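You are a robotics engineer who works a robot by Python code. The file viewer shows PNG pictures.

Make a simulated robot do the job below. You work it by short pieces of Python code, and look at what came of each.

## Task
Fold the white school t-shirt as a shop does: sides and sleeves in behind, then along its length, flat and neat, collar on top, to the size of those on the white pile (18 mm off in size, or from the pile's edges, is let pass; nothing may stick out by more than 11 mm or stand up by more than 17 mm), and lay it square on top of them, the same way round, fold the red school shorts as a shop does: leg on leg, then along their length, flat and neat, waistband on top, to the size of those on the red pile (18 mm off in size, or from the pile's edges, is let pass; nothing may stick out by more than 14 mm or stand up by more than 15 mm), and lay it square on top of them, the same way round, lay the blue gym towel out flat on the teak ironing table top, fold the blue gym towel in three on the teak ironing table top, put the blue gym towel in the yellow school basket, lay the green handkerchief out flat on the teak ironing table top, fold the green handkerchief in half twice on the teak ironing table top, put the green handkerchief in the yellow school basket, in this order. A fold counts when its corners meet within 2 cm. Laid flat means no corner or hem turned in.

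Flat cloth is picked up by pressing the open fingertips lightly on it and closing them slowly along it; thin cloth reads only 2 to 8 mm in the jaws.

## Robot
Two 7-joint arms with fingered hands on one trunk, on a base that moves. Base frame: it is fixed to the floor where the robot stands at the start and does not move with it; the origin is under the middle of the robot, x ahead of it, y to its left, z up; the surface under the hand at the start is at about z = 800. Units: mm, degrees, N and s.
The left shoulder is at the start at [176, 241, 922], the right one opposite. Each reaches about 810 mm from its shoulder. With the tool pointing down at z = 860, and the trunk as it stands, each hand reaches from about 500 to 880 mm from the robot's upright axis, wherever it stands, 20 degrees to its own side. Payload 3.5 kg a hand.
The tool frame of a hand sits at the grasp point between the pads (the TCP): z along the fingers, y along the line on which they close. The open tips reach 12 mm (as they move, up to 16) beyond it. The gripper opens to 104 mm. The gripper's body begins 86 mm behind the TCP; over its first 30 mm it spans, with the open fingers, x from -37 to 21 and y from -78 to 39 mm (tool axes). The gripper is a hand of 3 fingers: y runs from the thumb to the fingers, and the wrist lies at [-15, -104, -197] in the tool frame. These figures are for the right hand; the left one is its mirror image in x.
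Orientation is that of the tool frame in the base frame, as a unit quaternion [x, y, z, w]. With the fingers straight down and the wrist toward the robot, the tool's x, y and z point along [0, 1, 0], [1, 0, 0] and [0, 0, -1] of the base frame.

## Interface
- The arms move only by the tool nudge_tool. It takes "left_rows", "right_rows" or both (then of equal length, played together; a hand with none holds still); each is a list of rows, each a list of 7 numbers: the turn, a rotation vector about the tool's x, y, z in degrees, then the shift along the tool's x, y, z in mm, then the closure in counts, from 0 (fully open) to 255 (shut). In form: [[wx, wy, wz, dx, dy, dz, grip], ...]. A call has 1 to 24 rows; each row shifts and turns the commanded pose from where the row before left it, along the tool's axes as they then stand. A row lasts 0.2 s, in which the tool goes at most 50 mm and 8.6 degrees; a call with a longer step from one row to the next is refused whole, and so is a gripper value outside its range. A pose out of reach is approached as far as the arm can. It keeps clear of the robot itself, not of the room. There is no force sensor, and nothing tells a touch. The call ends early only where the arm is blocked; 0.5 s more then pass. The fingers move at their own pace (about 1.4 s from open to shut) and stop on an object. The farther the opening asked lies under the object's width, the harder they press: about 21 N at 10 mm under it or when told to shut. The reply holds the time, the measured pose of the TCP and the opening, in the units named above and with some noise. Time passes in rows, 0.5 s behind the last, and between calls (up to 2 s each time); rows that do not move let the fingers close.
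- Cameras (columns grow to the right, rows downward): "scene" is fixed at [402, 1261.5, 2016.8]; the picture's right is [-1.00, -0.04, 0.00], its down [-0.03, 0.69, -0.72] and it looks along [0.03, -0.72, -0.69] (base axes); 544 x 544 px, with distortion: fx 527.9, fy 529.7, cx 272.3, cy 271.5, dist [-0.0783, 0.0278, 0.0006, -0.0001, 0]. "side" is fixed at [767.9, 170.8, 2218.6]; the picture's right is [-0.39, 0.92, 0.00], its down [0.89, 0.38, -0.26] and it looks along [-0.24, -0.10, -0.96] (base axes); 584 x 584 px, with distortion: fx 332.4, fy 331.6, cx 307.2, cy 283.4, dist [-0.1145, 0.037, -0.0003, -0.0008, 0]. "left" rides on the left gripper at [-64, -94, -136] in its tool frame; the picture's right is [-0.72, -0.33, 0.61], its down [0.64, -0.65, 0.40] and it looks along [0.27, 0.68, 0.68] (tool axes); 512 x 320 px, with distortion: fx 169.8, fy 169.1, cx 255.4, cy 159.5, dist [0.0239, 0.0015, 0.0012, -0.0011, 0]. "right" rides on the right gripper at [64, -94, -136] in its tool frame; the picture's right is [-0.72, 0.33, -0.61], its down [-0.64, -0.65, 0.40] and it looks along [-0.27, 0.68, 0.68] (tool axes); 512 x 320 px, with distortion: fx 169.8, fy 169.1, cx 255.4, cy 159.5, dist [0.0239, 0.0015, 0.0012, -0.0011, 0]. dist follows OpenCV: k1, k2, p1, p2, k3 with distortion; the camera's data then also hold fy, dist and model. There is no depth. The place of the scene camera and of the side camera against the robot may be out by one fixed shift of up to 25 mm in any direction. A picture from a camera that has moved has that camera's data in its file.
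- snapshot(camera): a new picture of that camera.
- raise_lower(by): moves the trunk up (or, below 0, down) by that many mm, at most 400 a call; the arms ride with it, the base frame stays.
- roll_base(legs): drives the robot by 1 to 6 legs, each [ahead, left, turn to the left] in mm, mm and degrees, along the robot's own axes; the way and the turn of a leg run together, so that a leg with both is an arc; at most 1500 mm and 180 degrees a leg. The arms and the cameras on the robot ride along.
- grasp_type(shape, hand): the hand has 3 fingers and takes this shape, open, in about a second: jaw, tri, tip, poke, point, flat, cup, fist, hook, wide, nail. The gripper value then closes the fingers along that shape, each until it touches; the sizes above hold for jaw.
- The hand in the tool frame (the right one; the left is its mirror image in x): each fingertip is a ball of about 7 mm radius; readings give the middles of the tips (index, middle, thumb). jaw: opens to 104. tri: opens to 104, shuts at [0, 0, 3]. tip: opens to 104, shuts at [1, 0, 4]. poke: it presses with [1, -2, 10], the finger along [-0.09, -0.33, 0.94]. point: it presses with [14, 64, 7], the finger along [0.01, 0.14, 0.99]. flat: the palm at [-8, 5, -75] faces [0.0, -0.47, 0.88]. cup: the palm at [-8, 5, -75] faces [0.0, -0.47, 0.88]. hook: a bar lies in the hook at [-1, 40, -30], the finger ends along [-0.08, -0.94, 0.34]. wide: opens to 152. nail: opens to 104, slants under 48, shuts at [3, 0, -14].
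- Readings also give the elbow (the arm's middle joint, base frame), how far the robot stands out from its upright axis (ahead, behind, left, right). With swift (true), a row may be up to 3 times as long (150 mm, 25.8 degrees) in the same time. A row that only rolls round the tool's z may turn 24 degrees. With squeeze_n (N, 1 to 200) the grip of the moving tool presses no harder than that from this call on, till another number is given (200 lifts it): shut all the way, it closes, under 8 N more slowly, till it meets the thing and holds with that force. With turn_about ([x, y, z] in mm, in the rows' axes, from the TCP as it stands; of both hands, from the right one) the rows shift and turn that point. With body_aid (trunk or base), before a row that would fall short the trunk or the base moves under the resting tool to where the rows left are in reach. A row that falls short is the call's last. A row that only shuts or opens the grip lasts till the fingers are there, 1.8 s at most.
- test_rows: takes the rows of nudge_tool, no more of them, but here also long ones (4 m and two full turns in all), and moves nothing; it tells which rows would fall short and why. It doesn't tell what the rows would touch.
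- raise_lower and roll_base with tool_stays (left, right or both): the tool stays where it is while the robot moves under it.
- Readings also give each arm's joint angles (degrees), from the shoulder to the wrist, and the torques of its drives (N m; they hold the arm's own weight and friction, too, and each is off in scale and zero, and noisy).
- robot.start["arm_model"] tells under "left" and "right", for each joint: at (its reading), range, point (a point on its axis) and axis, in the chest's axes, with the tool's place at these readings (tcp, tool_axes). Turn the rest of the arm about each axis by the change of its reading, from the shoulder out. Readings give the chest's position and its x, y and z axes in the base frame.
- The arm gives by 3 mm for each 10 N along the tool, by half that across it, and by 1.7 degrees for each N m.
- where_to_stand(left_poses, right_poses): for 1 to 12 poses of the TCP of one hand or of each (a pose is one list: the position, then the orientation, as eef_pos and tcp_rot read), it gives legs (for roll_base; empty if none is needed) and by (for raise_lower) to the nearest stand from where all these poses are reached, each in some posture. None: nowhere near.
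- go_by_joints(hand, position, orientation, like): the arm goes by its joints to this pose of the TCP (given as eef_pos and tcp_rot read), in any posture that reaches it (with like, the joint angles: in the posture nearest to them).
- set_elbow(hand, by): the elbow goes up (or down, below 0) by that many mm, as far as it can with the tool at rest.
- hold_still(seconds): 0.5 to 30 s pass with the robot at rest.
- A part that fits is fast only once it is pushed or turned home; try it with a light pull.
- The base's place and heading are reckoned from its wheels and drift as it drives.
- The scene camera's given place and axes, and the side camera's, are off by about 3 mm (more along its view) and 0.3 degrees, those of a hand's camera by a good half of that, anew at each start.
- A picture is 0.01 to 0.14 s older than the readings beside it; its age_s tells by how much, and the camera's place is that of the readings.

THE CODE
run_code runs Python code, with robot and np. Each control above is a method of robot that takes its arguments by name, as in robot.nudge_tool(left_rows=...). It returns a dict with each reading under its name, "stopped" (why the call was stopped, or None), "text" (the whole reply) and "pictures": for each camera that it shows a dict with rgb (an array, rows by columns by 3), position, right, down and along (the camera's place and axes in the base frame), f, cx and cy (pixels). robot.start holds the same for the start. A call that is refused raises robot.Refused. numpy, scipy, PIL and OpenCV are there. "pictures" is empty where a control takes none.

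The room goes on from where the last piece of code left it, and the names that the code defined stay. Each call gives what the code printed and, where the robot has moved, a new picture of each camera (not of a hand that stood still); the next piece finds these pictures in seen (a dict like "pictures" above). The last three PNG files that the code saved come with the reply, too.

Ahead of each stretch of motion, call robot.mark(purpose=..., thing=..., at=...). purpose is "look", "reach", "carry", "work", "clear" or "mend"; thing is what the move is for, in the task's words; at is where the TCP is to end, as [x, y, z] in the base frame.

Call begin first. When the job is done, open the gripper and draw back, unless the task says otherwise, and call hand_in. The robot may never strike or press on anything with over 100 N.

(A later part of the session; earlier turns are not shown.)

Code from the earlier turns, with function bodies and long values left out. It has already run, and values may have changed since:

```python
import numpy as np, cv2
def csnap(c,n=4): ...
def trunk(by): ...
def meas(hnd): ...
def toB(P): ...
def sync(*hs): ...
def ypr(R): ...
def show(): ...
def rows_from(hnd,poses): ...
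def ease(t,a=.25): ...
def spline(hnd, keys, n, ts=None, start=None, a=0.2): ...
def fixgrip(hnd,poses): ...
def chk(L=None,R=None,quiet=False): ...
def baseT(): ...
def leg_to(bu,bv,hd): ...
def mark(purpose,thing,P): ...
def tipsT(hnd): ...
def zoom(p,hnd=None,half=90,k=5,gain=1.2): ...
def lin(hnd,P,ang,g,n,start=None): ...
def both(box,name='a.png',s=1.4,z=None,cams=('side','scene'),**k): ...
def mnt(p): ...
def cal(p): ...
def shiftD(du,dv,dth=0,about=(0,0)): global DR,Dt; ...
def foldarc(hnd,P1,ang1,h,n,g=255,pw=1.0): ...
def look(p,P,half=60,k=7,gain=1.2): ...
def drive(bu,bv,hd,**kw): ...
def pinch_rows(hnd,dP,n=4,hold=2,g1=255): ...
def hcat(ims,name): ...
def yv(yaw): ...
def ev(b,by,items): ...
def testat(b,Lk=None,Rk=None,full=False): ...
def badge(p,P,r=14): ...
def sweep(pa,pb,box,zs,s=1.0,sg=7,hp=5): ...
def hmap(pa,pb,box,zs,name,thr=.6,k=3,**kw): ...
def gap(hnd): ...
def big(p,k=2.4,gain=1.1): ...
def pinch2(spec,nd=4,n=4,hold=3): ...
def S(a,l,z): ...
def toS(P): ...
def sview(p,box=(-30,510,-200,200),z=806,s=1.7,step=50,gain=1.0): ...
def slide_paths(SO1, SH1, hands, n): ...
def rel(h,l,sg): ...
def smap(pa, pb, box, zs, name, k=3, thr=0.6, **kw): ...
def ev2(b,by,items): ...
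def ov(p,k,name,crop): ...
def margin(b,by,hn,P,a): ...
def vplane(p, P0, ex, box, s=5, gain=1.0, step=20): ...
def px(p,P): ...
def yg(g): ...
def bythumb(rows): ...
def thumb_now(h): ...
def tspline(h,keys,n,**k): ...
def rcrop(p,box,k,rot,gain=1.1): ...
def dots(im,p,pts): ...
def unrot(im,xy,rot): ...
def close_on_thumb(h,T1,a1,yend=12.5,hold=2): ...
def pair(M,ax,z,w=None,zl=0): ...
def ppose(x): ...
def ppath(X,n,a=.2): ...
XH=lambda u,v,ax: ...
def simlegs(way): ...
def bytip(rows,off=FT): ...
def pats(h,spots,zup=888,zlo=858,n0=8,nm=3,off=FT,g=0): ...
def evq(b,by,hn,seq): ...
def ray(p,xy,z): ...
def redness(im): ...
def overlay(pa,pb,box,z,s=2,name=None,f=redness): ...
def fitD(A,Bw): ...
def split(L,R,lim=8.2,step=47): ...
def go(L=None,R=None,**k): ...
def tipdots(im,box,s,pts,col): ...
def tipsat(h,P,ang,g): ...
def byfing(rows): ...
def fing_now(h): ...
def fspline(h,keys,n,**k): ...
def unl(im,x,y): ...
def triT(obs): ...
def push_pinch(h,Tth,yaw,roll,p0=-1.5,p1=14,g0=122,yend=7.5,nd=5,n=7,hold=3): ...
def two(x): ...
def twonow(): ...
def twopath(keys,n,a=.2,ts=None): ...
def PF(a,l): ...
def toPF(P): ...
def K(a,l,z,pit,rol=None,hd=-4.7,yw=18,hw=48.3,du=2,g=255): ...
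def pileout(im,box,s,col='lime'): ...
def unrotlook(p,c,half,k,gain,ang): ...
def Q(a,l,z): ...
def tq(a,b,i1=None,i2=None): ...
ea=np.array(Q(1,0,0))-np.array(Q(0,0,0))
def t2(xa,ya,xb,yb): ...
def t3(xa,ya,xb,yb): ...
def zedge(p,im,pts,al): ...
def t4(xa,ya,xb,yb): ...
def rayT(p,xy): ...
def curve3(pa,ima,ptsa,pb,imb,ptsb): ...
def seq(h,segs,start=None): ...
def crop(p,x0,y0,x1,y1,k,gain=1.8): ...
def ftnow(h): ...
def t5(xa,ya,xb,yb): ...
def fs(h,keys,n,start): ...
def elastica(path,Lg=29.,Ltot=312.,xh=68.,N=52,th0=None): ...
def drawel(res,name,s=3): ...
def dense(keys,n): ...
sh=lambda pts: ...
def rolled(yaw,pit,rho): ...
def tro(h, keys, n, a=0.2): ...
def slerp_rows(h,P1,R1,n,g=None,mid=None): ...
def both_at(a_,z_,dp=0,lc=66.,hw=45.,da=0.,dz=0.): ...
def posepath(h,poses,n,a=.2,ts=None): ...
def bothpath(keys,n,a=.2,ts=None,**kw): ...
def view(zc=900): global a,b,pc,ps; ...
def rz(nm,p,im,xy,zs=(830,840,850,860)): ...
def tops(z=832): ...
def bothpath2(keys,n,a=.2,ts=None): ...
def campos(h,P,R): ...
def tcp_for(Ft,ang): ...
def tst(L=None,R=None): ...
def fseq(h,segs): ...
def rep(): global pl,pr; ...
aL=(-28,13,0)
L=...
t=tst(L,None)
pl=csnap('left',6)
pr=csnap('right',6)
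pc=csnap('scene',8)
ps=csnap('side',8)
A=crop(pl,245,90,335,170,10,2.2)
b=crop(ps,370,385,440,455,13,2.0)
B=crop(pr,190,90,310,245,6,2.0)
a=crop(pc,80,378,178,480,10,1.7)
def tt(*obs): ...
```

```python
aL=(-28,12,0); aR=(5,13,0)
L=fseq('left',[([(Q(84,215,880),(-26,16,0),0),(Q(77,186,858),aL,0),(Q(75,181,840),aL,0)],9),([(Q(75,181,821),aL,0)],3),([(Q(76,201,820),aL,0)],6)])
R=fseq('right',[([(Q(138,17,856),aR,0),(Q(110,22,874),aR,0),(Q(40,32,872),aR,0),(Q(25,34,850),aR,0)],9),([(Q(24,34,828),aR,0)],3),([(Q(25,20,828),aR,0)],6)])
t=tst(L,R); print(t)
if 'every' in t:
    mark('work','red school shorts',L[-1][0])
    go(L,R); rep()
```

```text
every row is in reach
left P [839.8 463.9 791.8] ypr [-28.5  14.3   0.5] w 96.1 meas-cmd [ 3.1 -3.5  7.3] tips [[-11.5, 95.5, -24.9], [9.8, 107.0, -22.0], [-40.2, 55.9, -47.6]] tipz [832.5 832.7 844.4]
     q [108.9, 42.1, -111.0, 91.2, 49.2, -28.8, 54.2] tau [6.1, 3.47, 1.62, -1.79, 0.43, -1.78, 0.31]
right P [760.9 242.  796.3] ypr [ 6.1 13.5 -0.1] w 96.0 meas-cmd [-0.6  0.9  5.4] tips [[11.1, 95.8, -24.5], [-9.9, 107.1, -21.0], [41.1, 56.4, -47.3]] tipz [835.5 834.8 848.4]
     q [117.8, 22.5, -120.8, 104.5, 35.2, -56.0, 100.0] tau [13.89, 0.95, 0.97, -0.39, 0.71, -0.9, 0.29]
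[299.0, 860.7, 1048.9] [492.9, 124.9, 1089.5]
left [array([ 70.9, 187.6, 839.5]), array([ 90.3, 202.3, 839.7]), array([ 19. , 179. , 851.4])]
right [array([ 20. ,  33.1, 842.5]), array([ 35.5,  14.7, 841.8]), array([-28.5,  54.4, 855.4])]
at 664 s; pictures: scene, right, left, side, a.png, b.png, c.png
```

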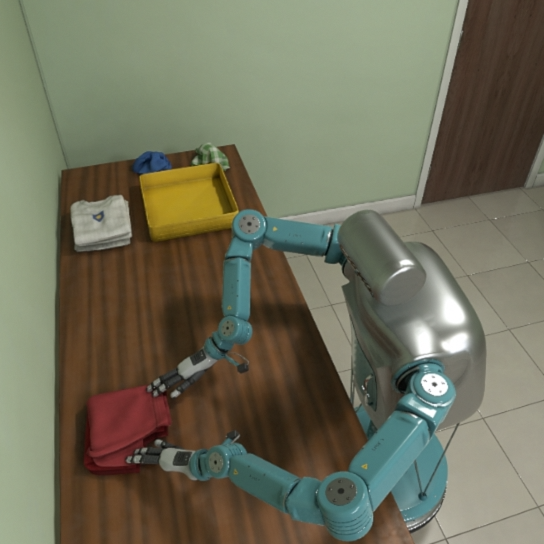

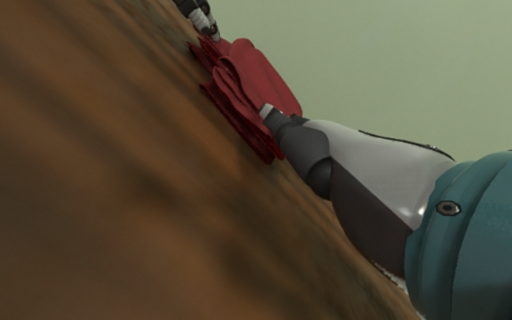

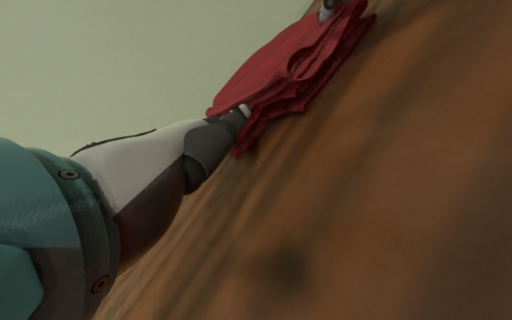

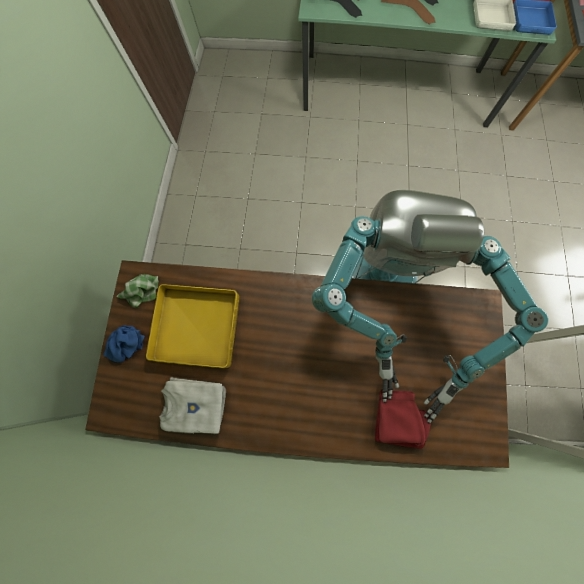

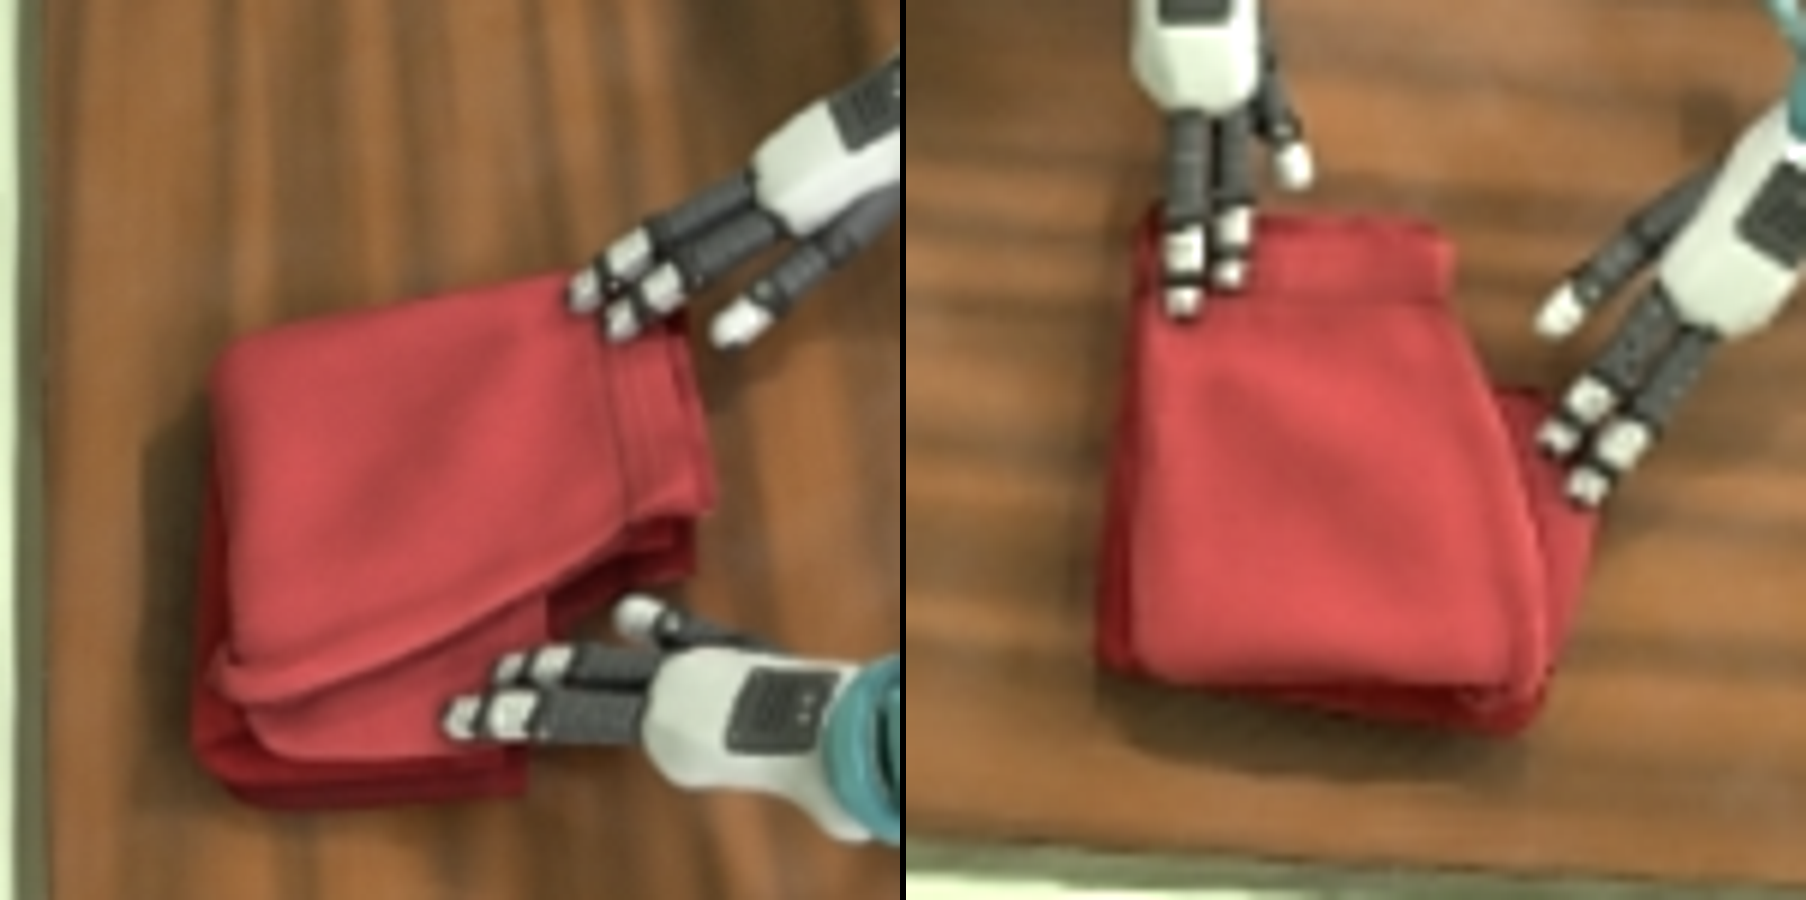

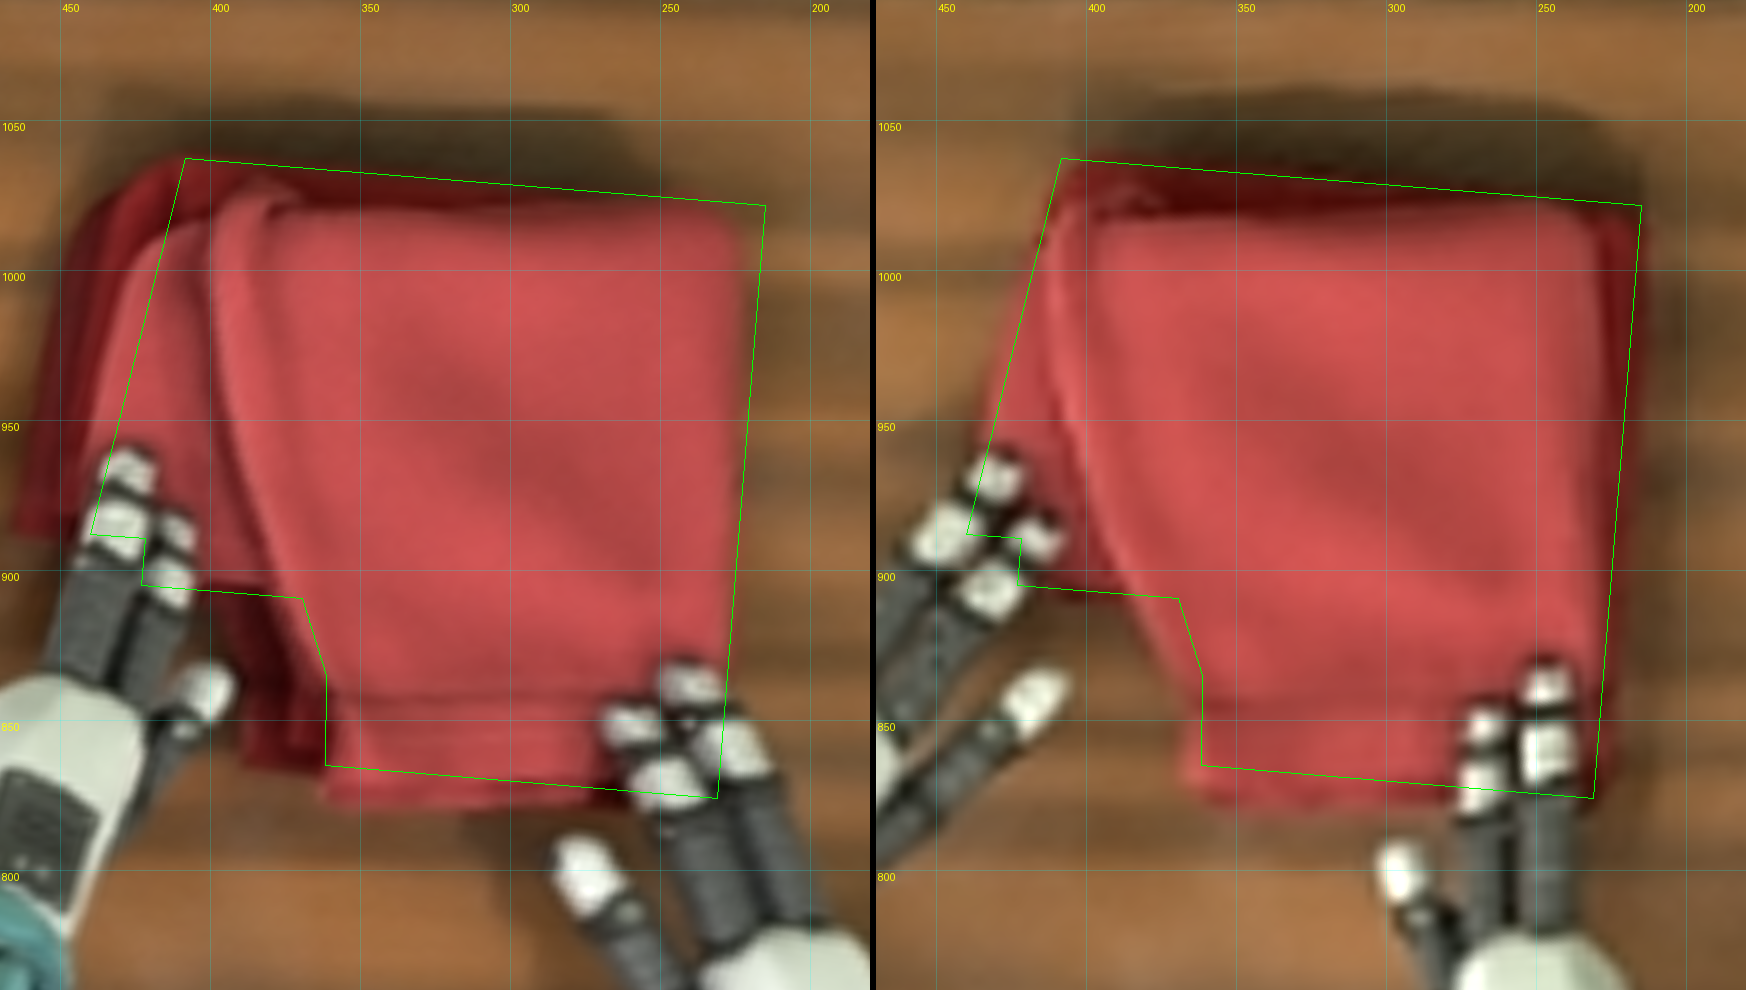

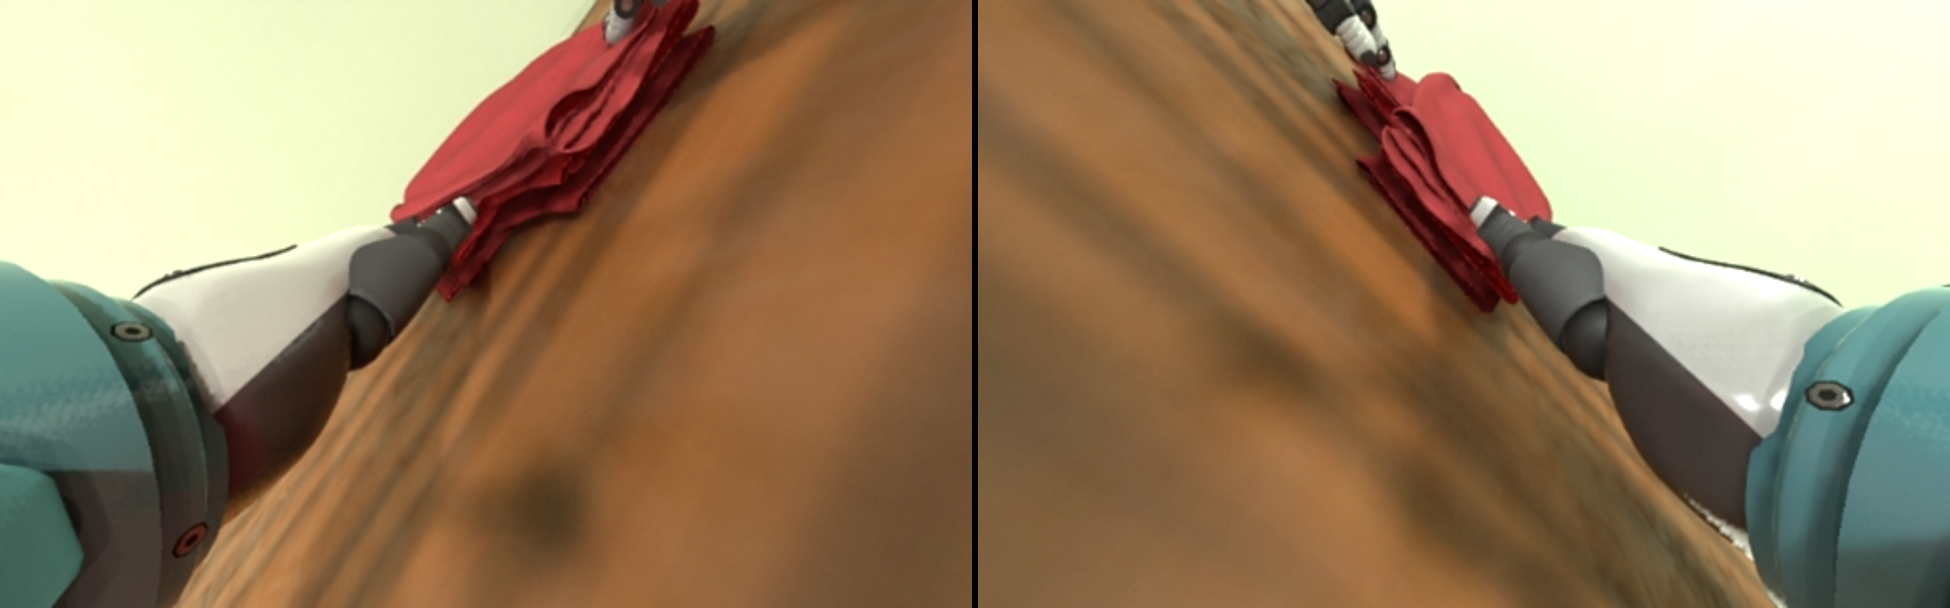

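```python
L=fseq('left',[([(Q(77,198,834),(-28,13,0),0),(Q(78,198,858),(-28,14,0),0),(Q(150,232,900),(-22,20,0),0)],9)])
R=fseq('right',[([(Q(25,20,840),aR,0),(Q(27,19,864),(5,14,0),0),(Q(140,-35,900),(6,20,0),0)],9)])
t=tst(L,R); print(t)
if 'every' in t:
    mark('reach','red school shorts',L[-1][0])
    go(L,R); rep()
```

```text
every row is in reach
left P [916.7 482.5 852. ] ypr [-21.6  20.1  -0.3] w 0.0 meas-cmd [ 2.3  1.  -0.3] tips [[-10.7, 94.9, -22.5], [10.8, 105.2, -19.8], [-40.2, 55.9, -47.6]] tipz [898.8 899.6 909.1]
     q [112.0, 36.7, -109.7, 75.9, 57.7, -26.1, 49.5] tau [13.26, -0.52, 6.21, -1.24, -0.16, 0.65, 0.03]
right P [875.7 176.  850.7] ypr [ 6.4 19.2  0.1] w 96.0 meas-cmd [-1.3  0.1 -1.6] tips [[11.9, 95.6, -25.4], [-11.5, 106.1, -19.3], [41.1, 56.4, -47.3]] tipz [899.1 896.8 907. ]
     q [119.9, 23.7, -122.1, 80.6, 44.5, -35.3, 82.9] tau [20.74, -0.28, 3.86, -1.82, -0.42, 0.04, 0.26]
[321.0, 838.5, 1064.9] [491.0, 121.5, 1104.6]
left [array([146.7, 224.7, 905.8]), array([163.1, 242.2, 906.6]), array([ 94.9, 209.6, 916.1])]
right [array([134.2, -23.2, 906.1]), array([150.4, -43.9, 903.8]), array([ 85.1,  -3.1, 914. ])]
at 666 s; pictures: scene, right, left, side, a.png, b.png, c.png
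```

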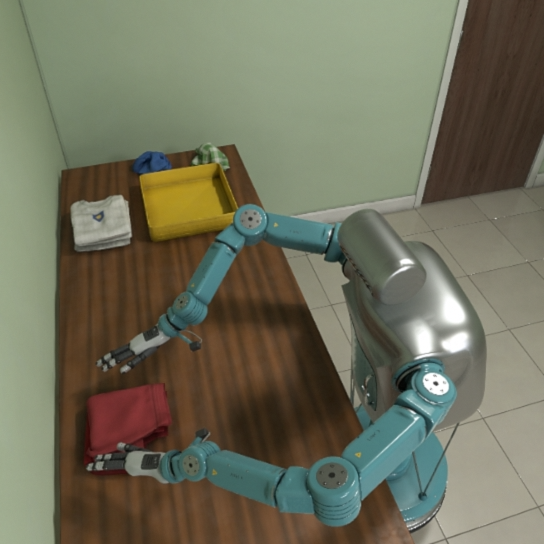

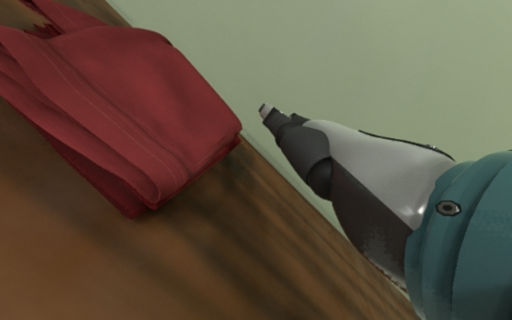

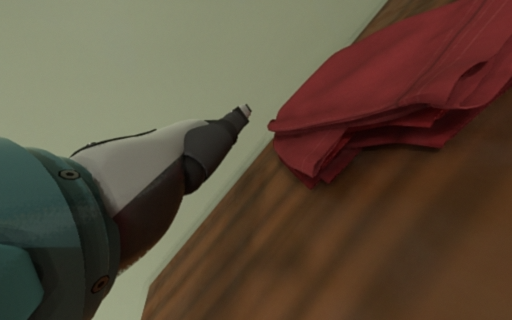

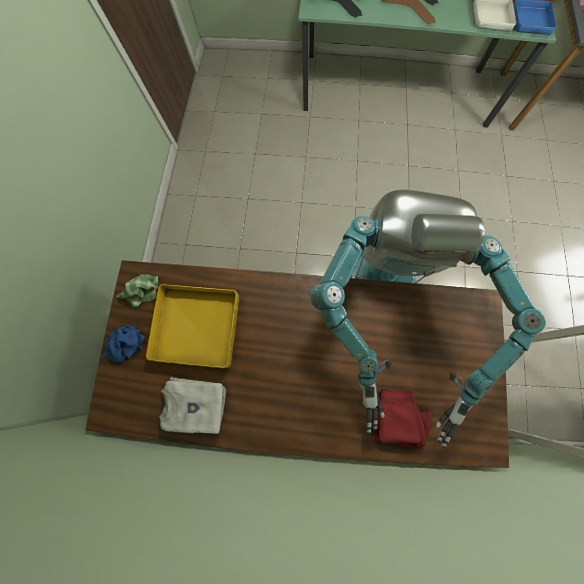

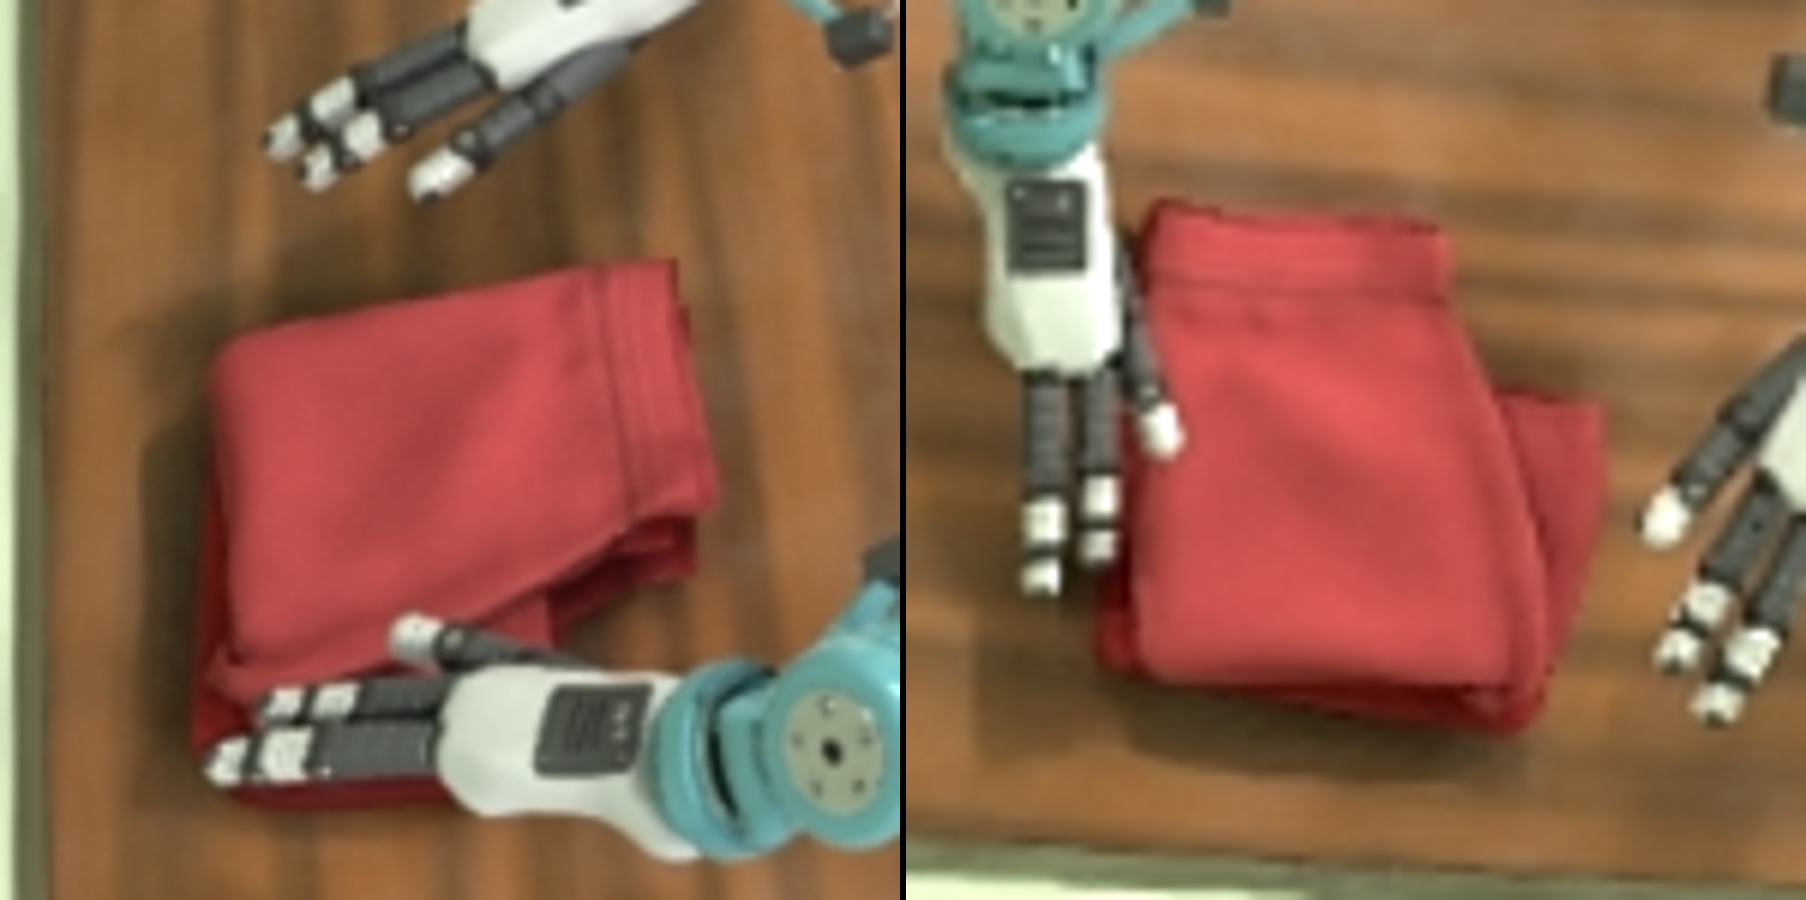

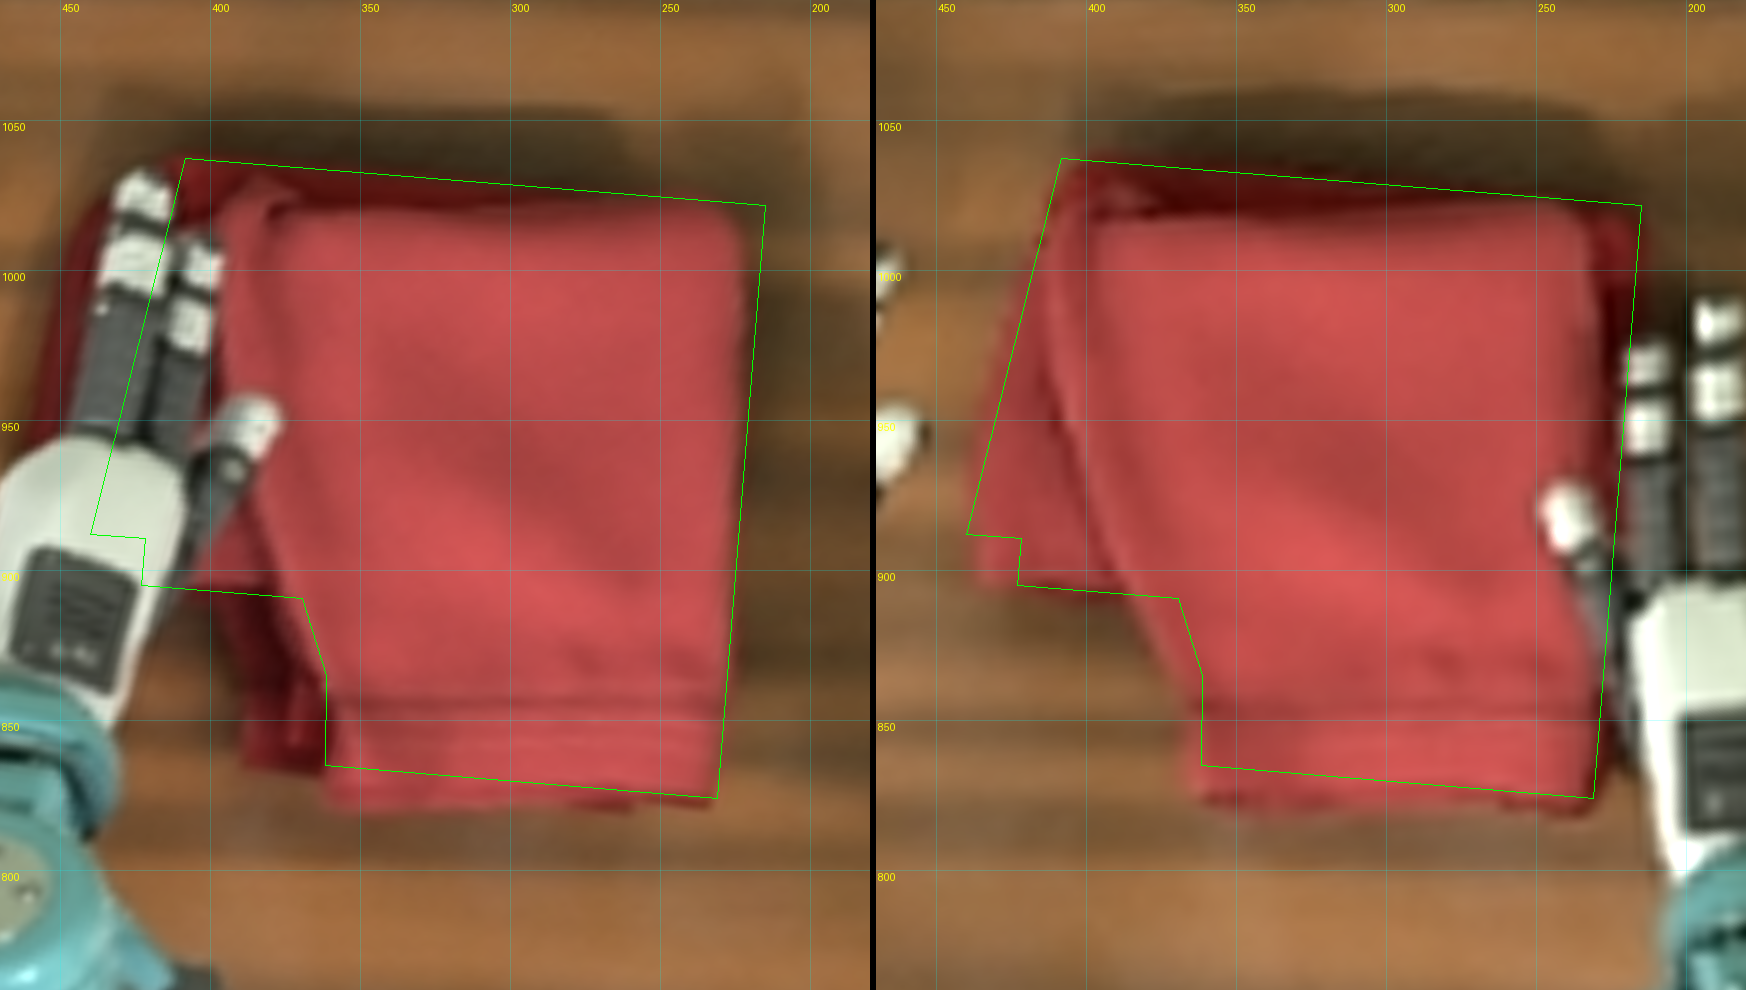

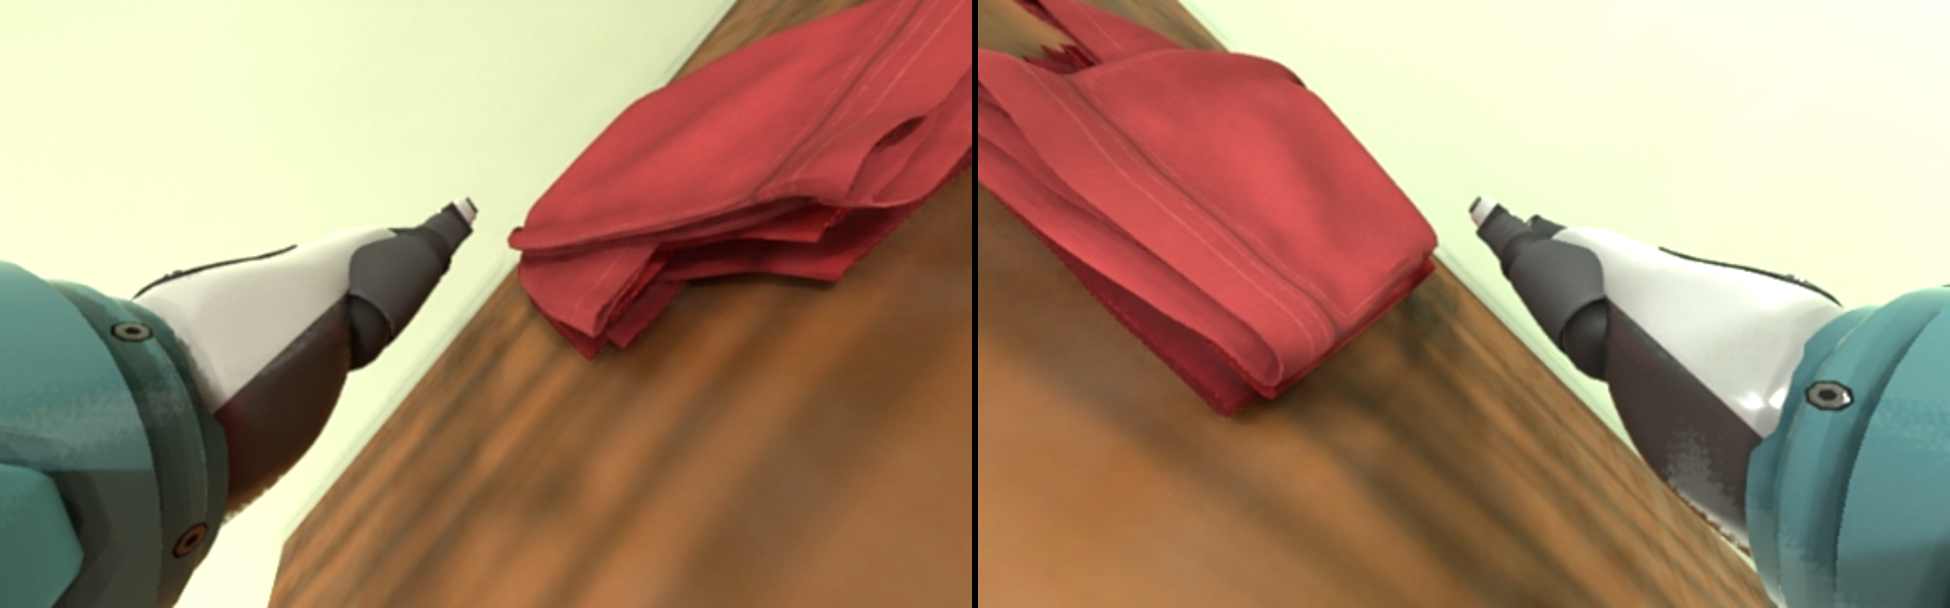

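```python
def atA(p,xy,a_):
    o,d=rayT(p,xy); o=np.array(o); d=np.array(d)
    oa=toPF(o[:2])[0]; t=(a_-oa)/(d@ea); P=o+t*d; return np.r_[toPF(P[:2]),P[2]].round(0).tolist()
def sil(p,pts,a_s,k=1.9,x0=0):
    for x,y in pts: print((x,y),[atA(p,((x-x0)/k-.24,y/k-.24),a_) for a_ in a_s])
print('left cam'); sil(pl,[(515,228),(530,210),(560,172),(600,132),(640,97)],(165,180))
print('right cam'); sil(pr,[(1200,53),(1260,58),(1290,72),(1310,92),(1370,160),(1435,238)],(140,165,180),x0=978)
pl=csnap('left',6); pr=csnap('right',6)
A=crop(pl,380,0,512,130,7,2.1); B=crop(pr,0,0,130,130,7,2.1); hcat([A,B],'a.png')
```

```text
left cam
(515, 228) [[165.0, 176.0, 863.0], [180.0, 173.0, 857.0]]
(530, 210) [[165.0, 158.0, 863.0], [180.0, 153.0, 858.0]]
(560, 172) [[165.0, 120.0, 866.0], [180.0, 113.0, 861.0]]
(600, 132) [[165.0, 76.0, 863.0], [180.0, 66.0, 858.0]]
(640, 97) [[165.0, 34.0, 857.0], [180.0, 21.0, 852.0]]
right cam
(1200, 53) [[140.0, 217.0, 831.0], [165.0, 243.0, 818.0], [180.0, 258.0, 810.0]]
(1260, 58) [[140.0, 180.0, 861.0], [165.0, 201.0, 851.0], [180.0, 214.0, 845.0]]
(1290, 72) [[140.0, 159.0, 869.0], [165.0, 178.0, 861.0], [180.0, 189.0, 856.0]]
(1310, 92) [[140.0, 141.0, 870.0], [165.0, 158.0, 862.0], [180.0, 169.0, 856.0]]
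(1370, 160) [[140.0, 84.0, 868.0], [165.0, 94.0, 859.0], [180.0, 101.0, 854.0]]
(1435, 238) [[140.0, 13.0, 863.0], [165.0, 16.0, 854.0], [180.0, 18.0, 849.0]]
at 666 s; pictures: a.png
```

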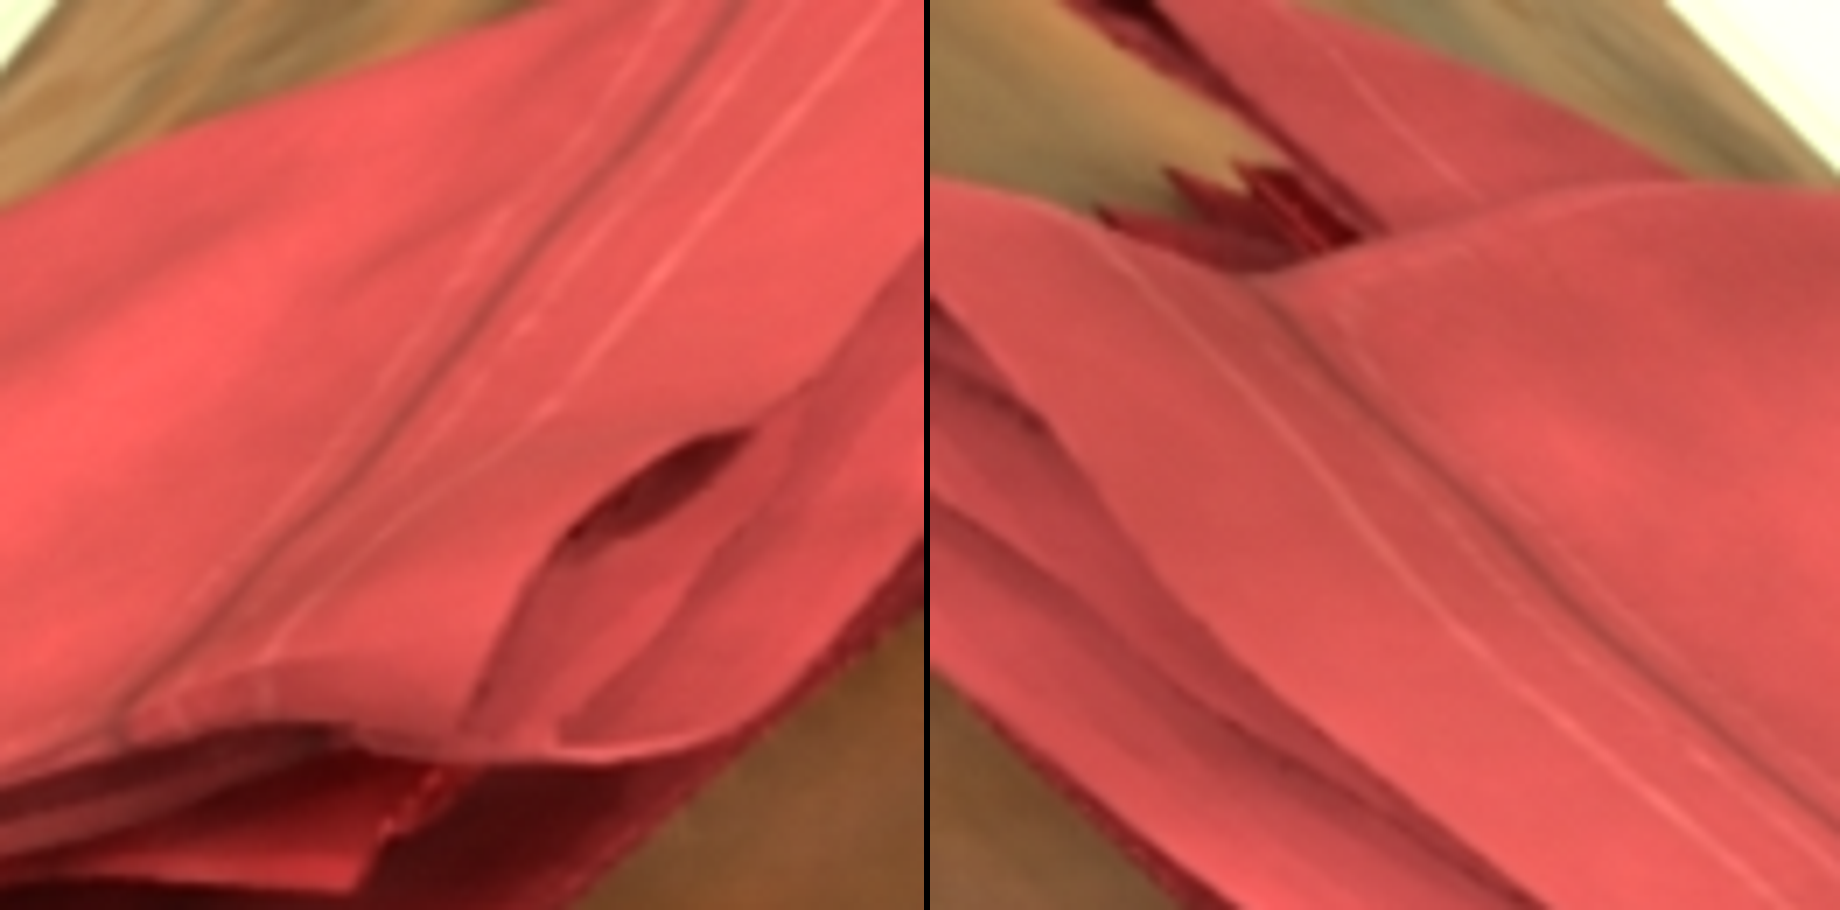

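```python
aL=(-20,20,0); aR=(6,20,0)
def patseq(P,ang,zlo,dA=0,zup=878,n=4):
    a_,l_=P
    return [([(Q(a_,l_,zup),ang,0)],n),([(Q(a_,l_,zlo+6),ang,0),(Q(a_,l_,zlo),ang,0)],3),([(Q(a_+dA,l_,zlo),ang,0)],3),([(Q(a_+dA,l_,zup),ang,0)],2)]
L=fseq('left',patseq((170,168),aL,829,8,n=5)+patseq((174,130),aL,831,6,n=2))
R=fseq('right',patseq((182,62),aR,836,2,n=5)+patseq((186,26),aR,836,0,n=2))
t=tst(L[:24],R[:24]); print(t,len(L))
if 'every' in t:
    mark('work','red school shorts',L[-1][0])
    go(L,R)
    L=fseq('left',patseq((178,95),aL,832,4,n=3)+[([(Q(100,108,880),(-20,17,0),0)],3)]+patseq((12,112),(-20,14,0),832,0,n=3)+[([(Q(40,225,900),(-22,18,0),0)],5)])
    R=fseq('right',[([(Q(150,-60,900),aR,0)],5)]); R=R+[R[-1]]*(len(L)-len(R))
    mark('work','red school shorts',L[-1][0])
    go(L,R); rep()
```

```text
every row is in reach 23
left P [805.1 485.  857.4] ypr [-21.5  18.1   0.1] w 0.1 meas-cmd [2.3 0.9 2.1] tips [[-11.1, 94.2, -20.7], [10.7, 107.1, -19.6], [-40.2, 55.9, -47.6]] tipz [899.3 902.3 912.9]
     q [118.2, 52.6, -108.0, 110.6, 43.0, -43.3, 66.1] tau [10.14, -1.18, 6.63, -0.78, -0.47, 0.45, 0.05]
right P [883.2 151.2 851.8] ypr [ 6.4 19.3  0.2] w 0.2 meas-cmd [-1.7  1.1 -0.5] tips [[10.3, 96.9, -24.6], [-10.9, 106.2, -20.4], [41.1, 56.4, -47.3]] tipz [900.1 899.1 908.2]
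     q [119.7, 29.1, -115.9, 81.8, 47.4, -37.0, 73.6] tau [21.18, -1.29, 3.88, -1.79, -0.37, 0.25, 0.2]
[260.9, 892.3, 1063.0] [492.7, 94.3, 1081.8]
left [array([ 36.7, 216.9, 906.3]), array([ 55. , 234.2, 909.3]), array([-14.6, 202. , 919.9])]
right [array([145.4, -48.8, 907.1]), array([159.4, -67.6, 906.1]), array([ 94.6, -27.4, 915.2])]
at 678 s; pictures: scene, right, left, side, a.png, b.png, c.png
```

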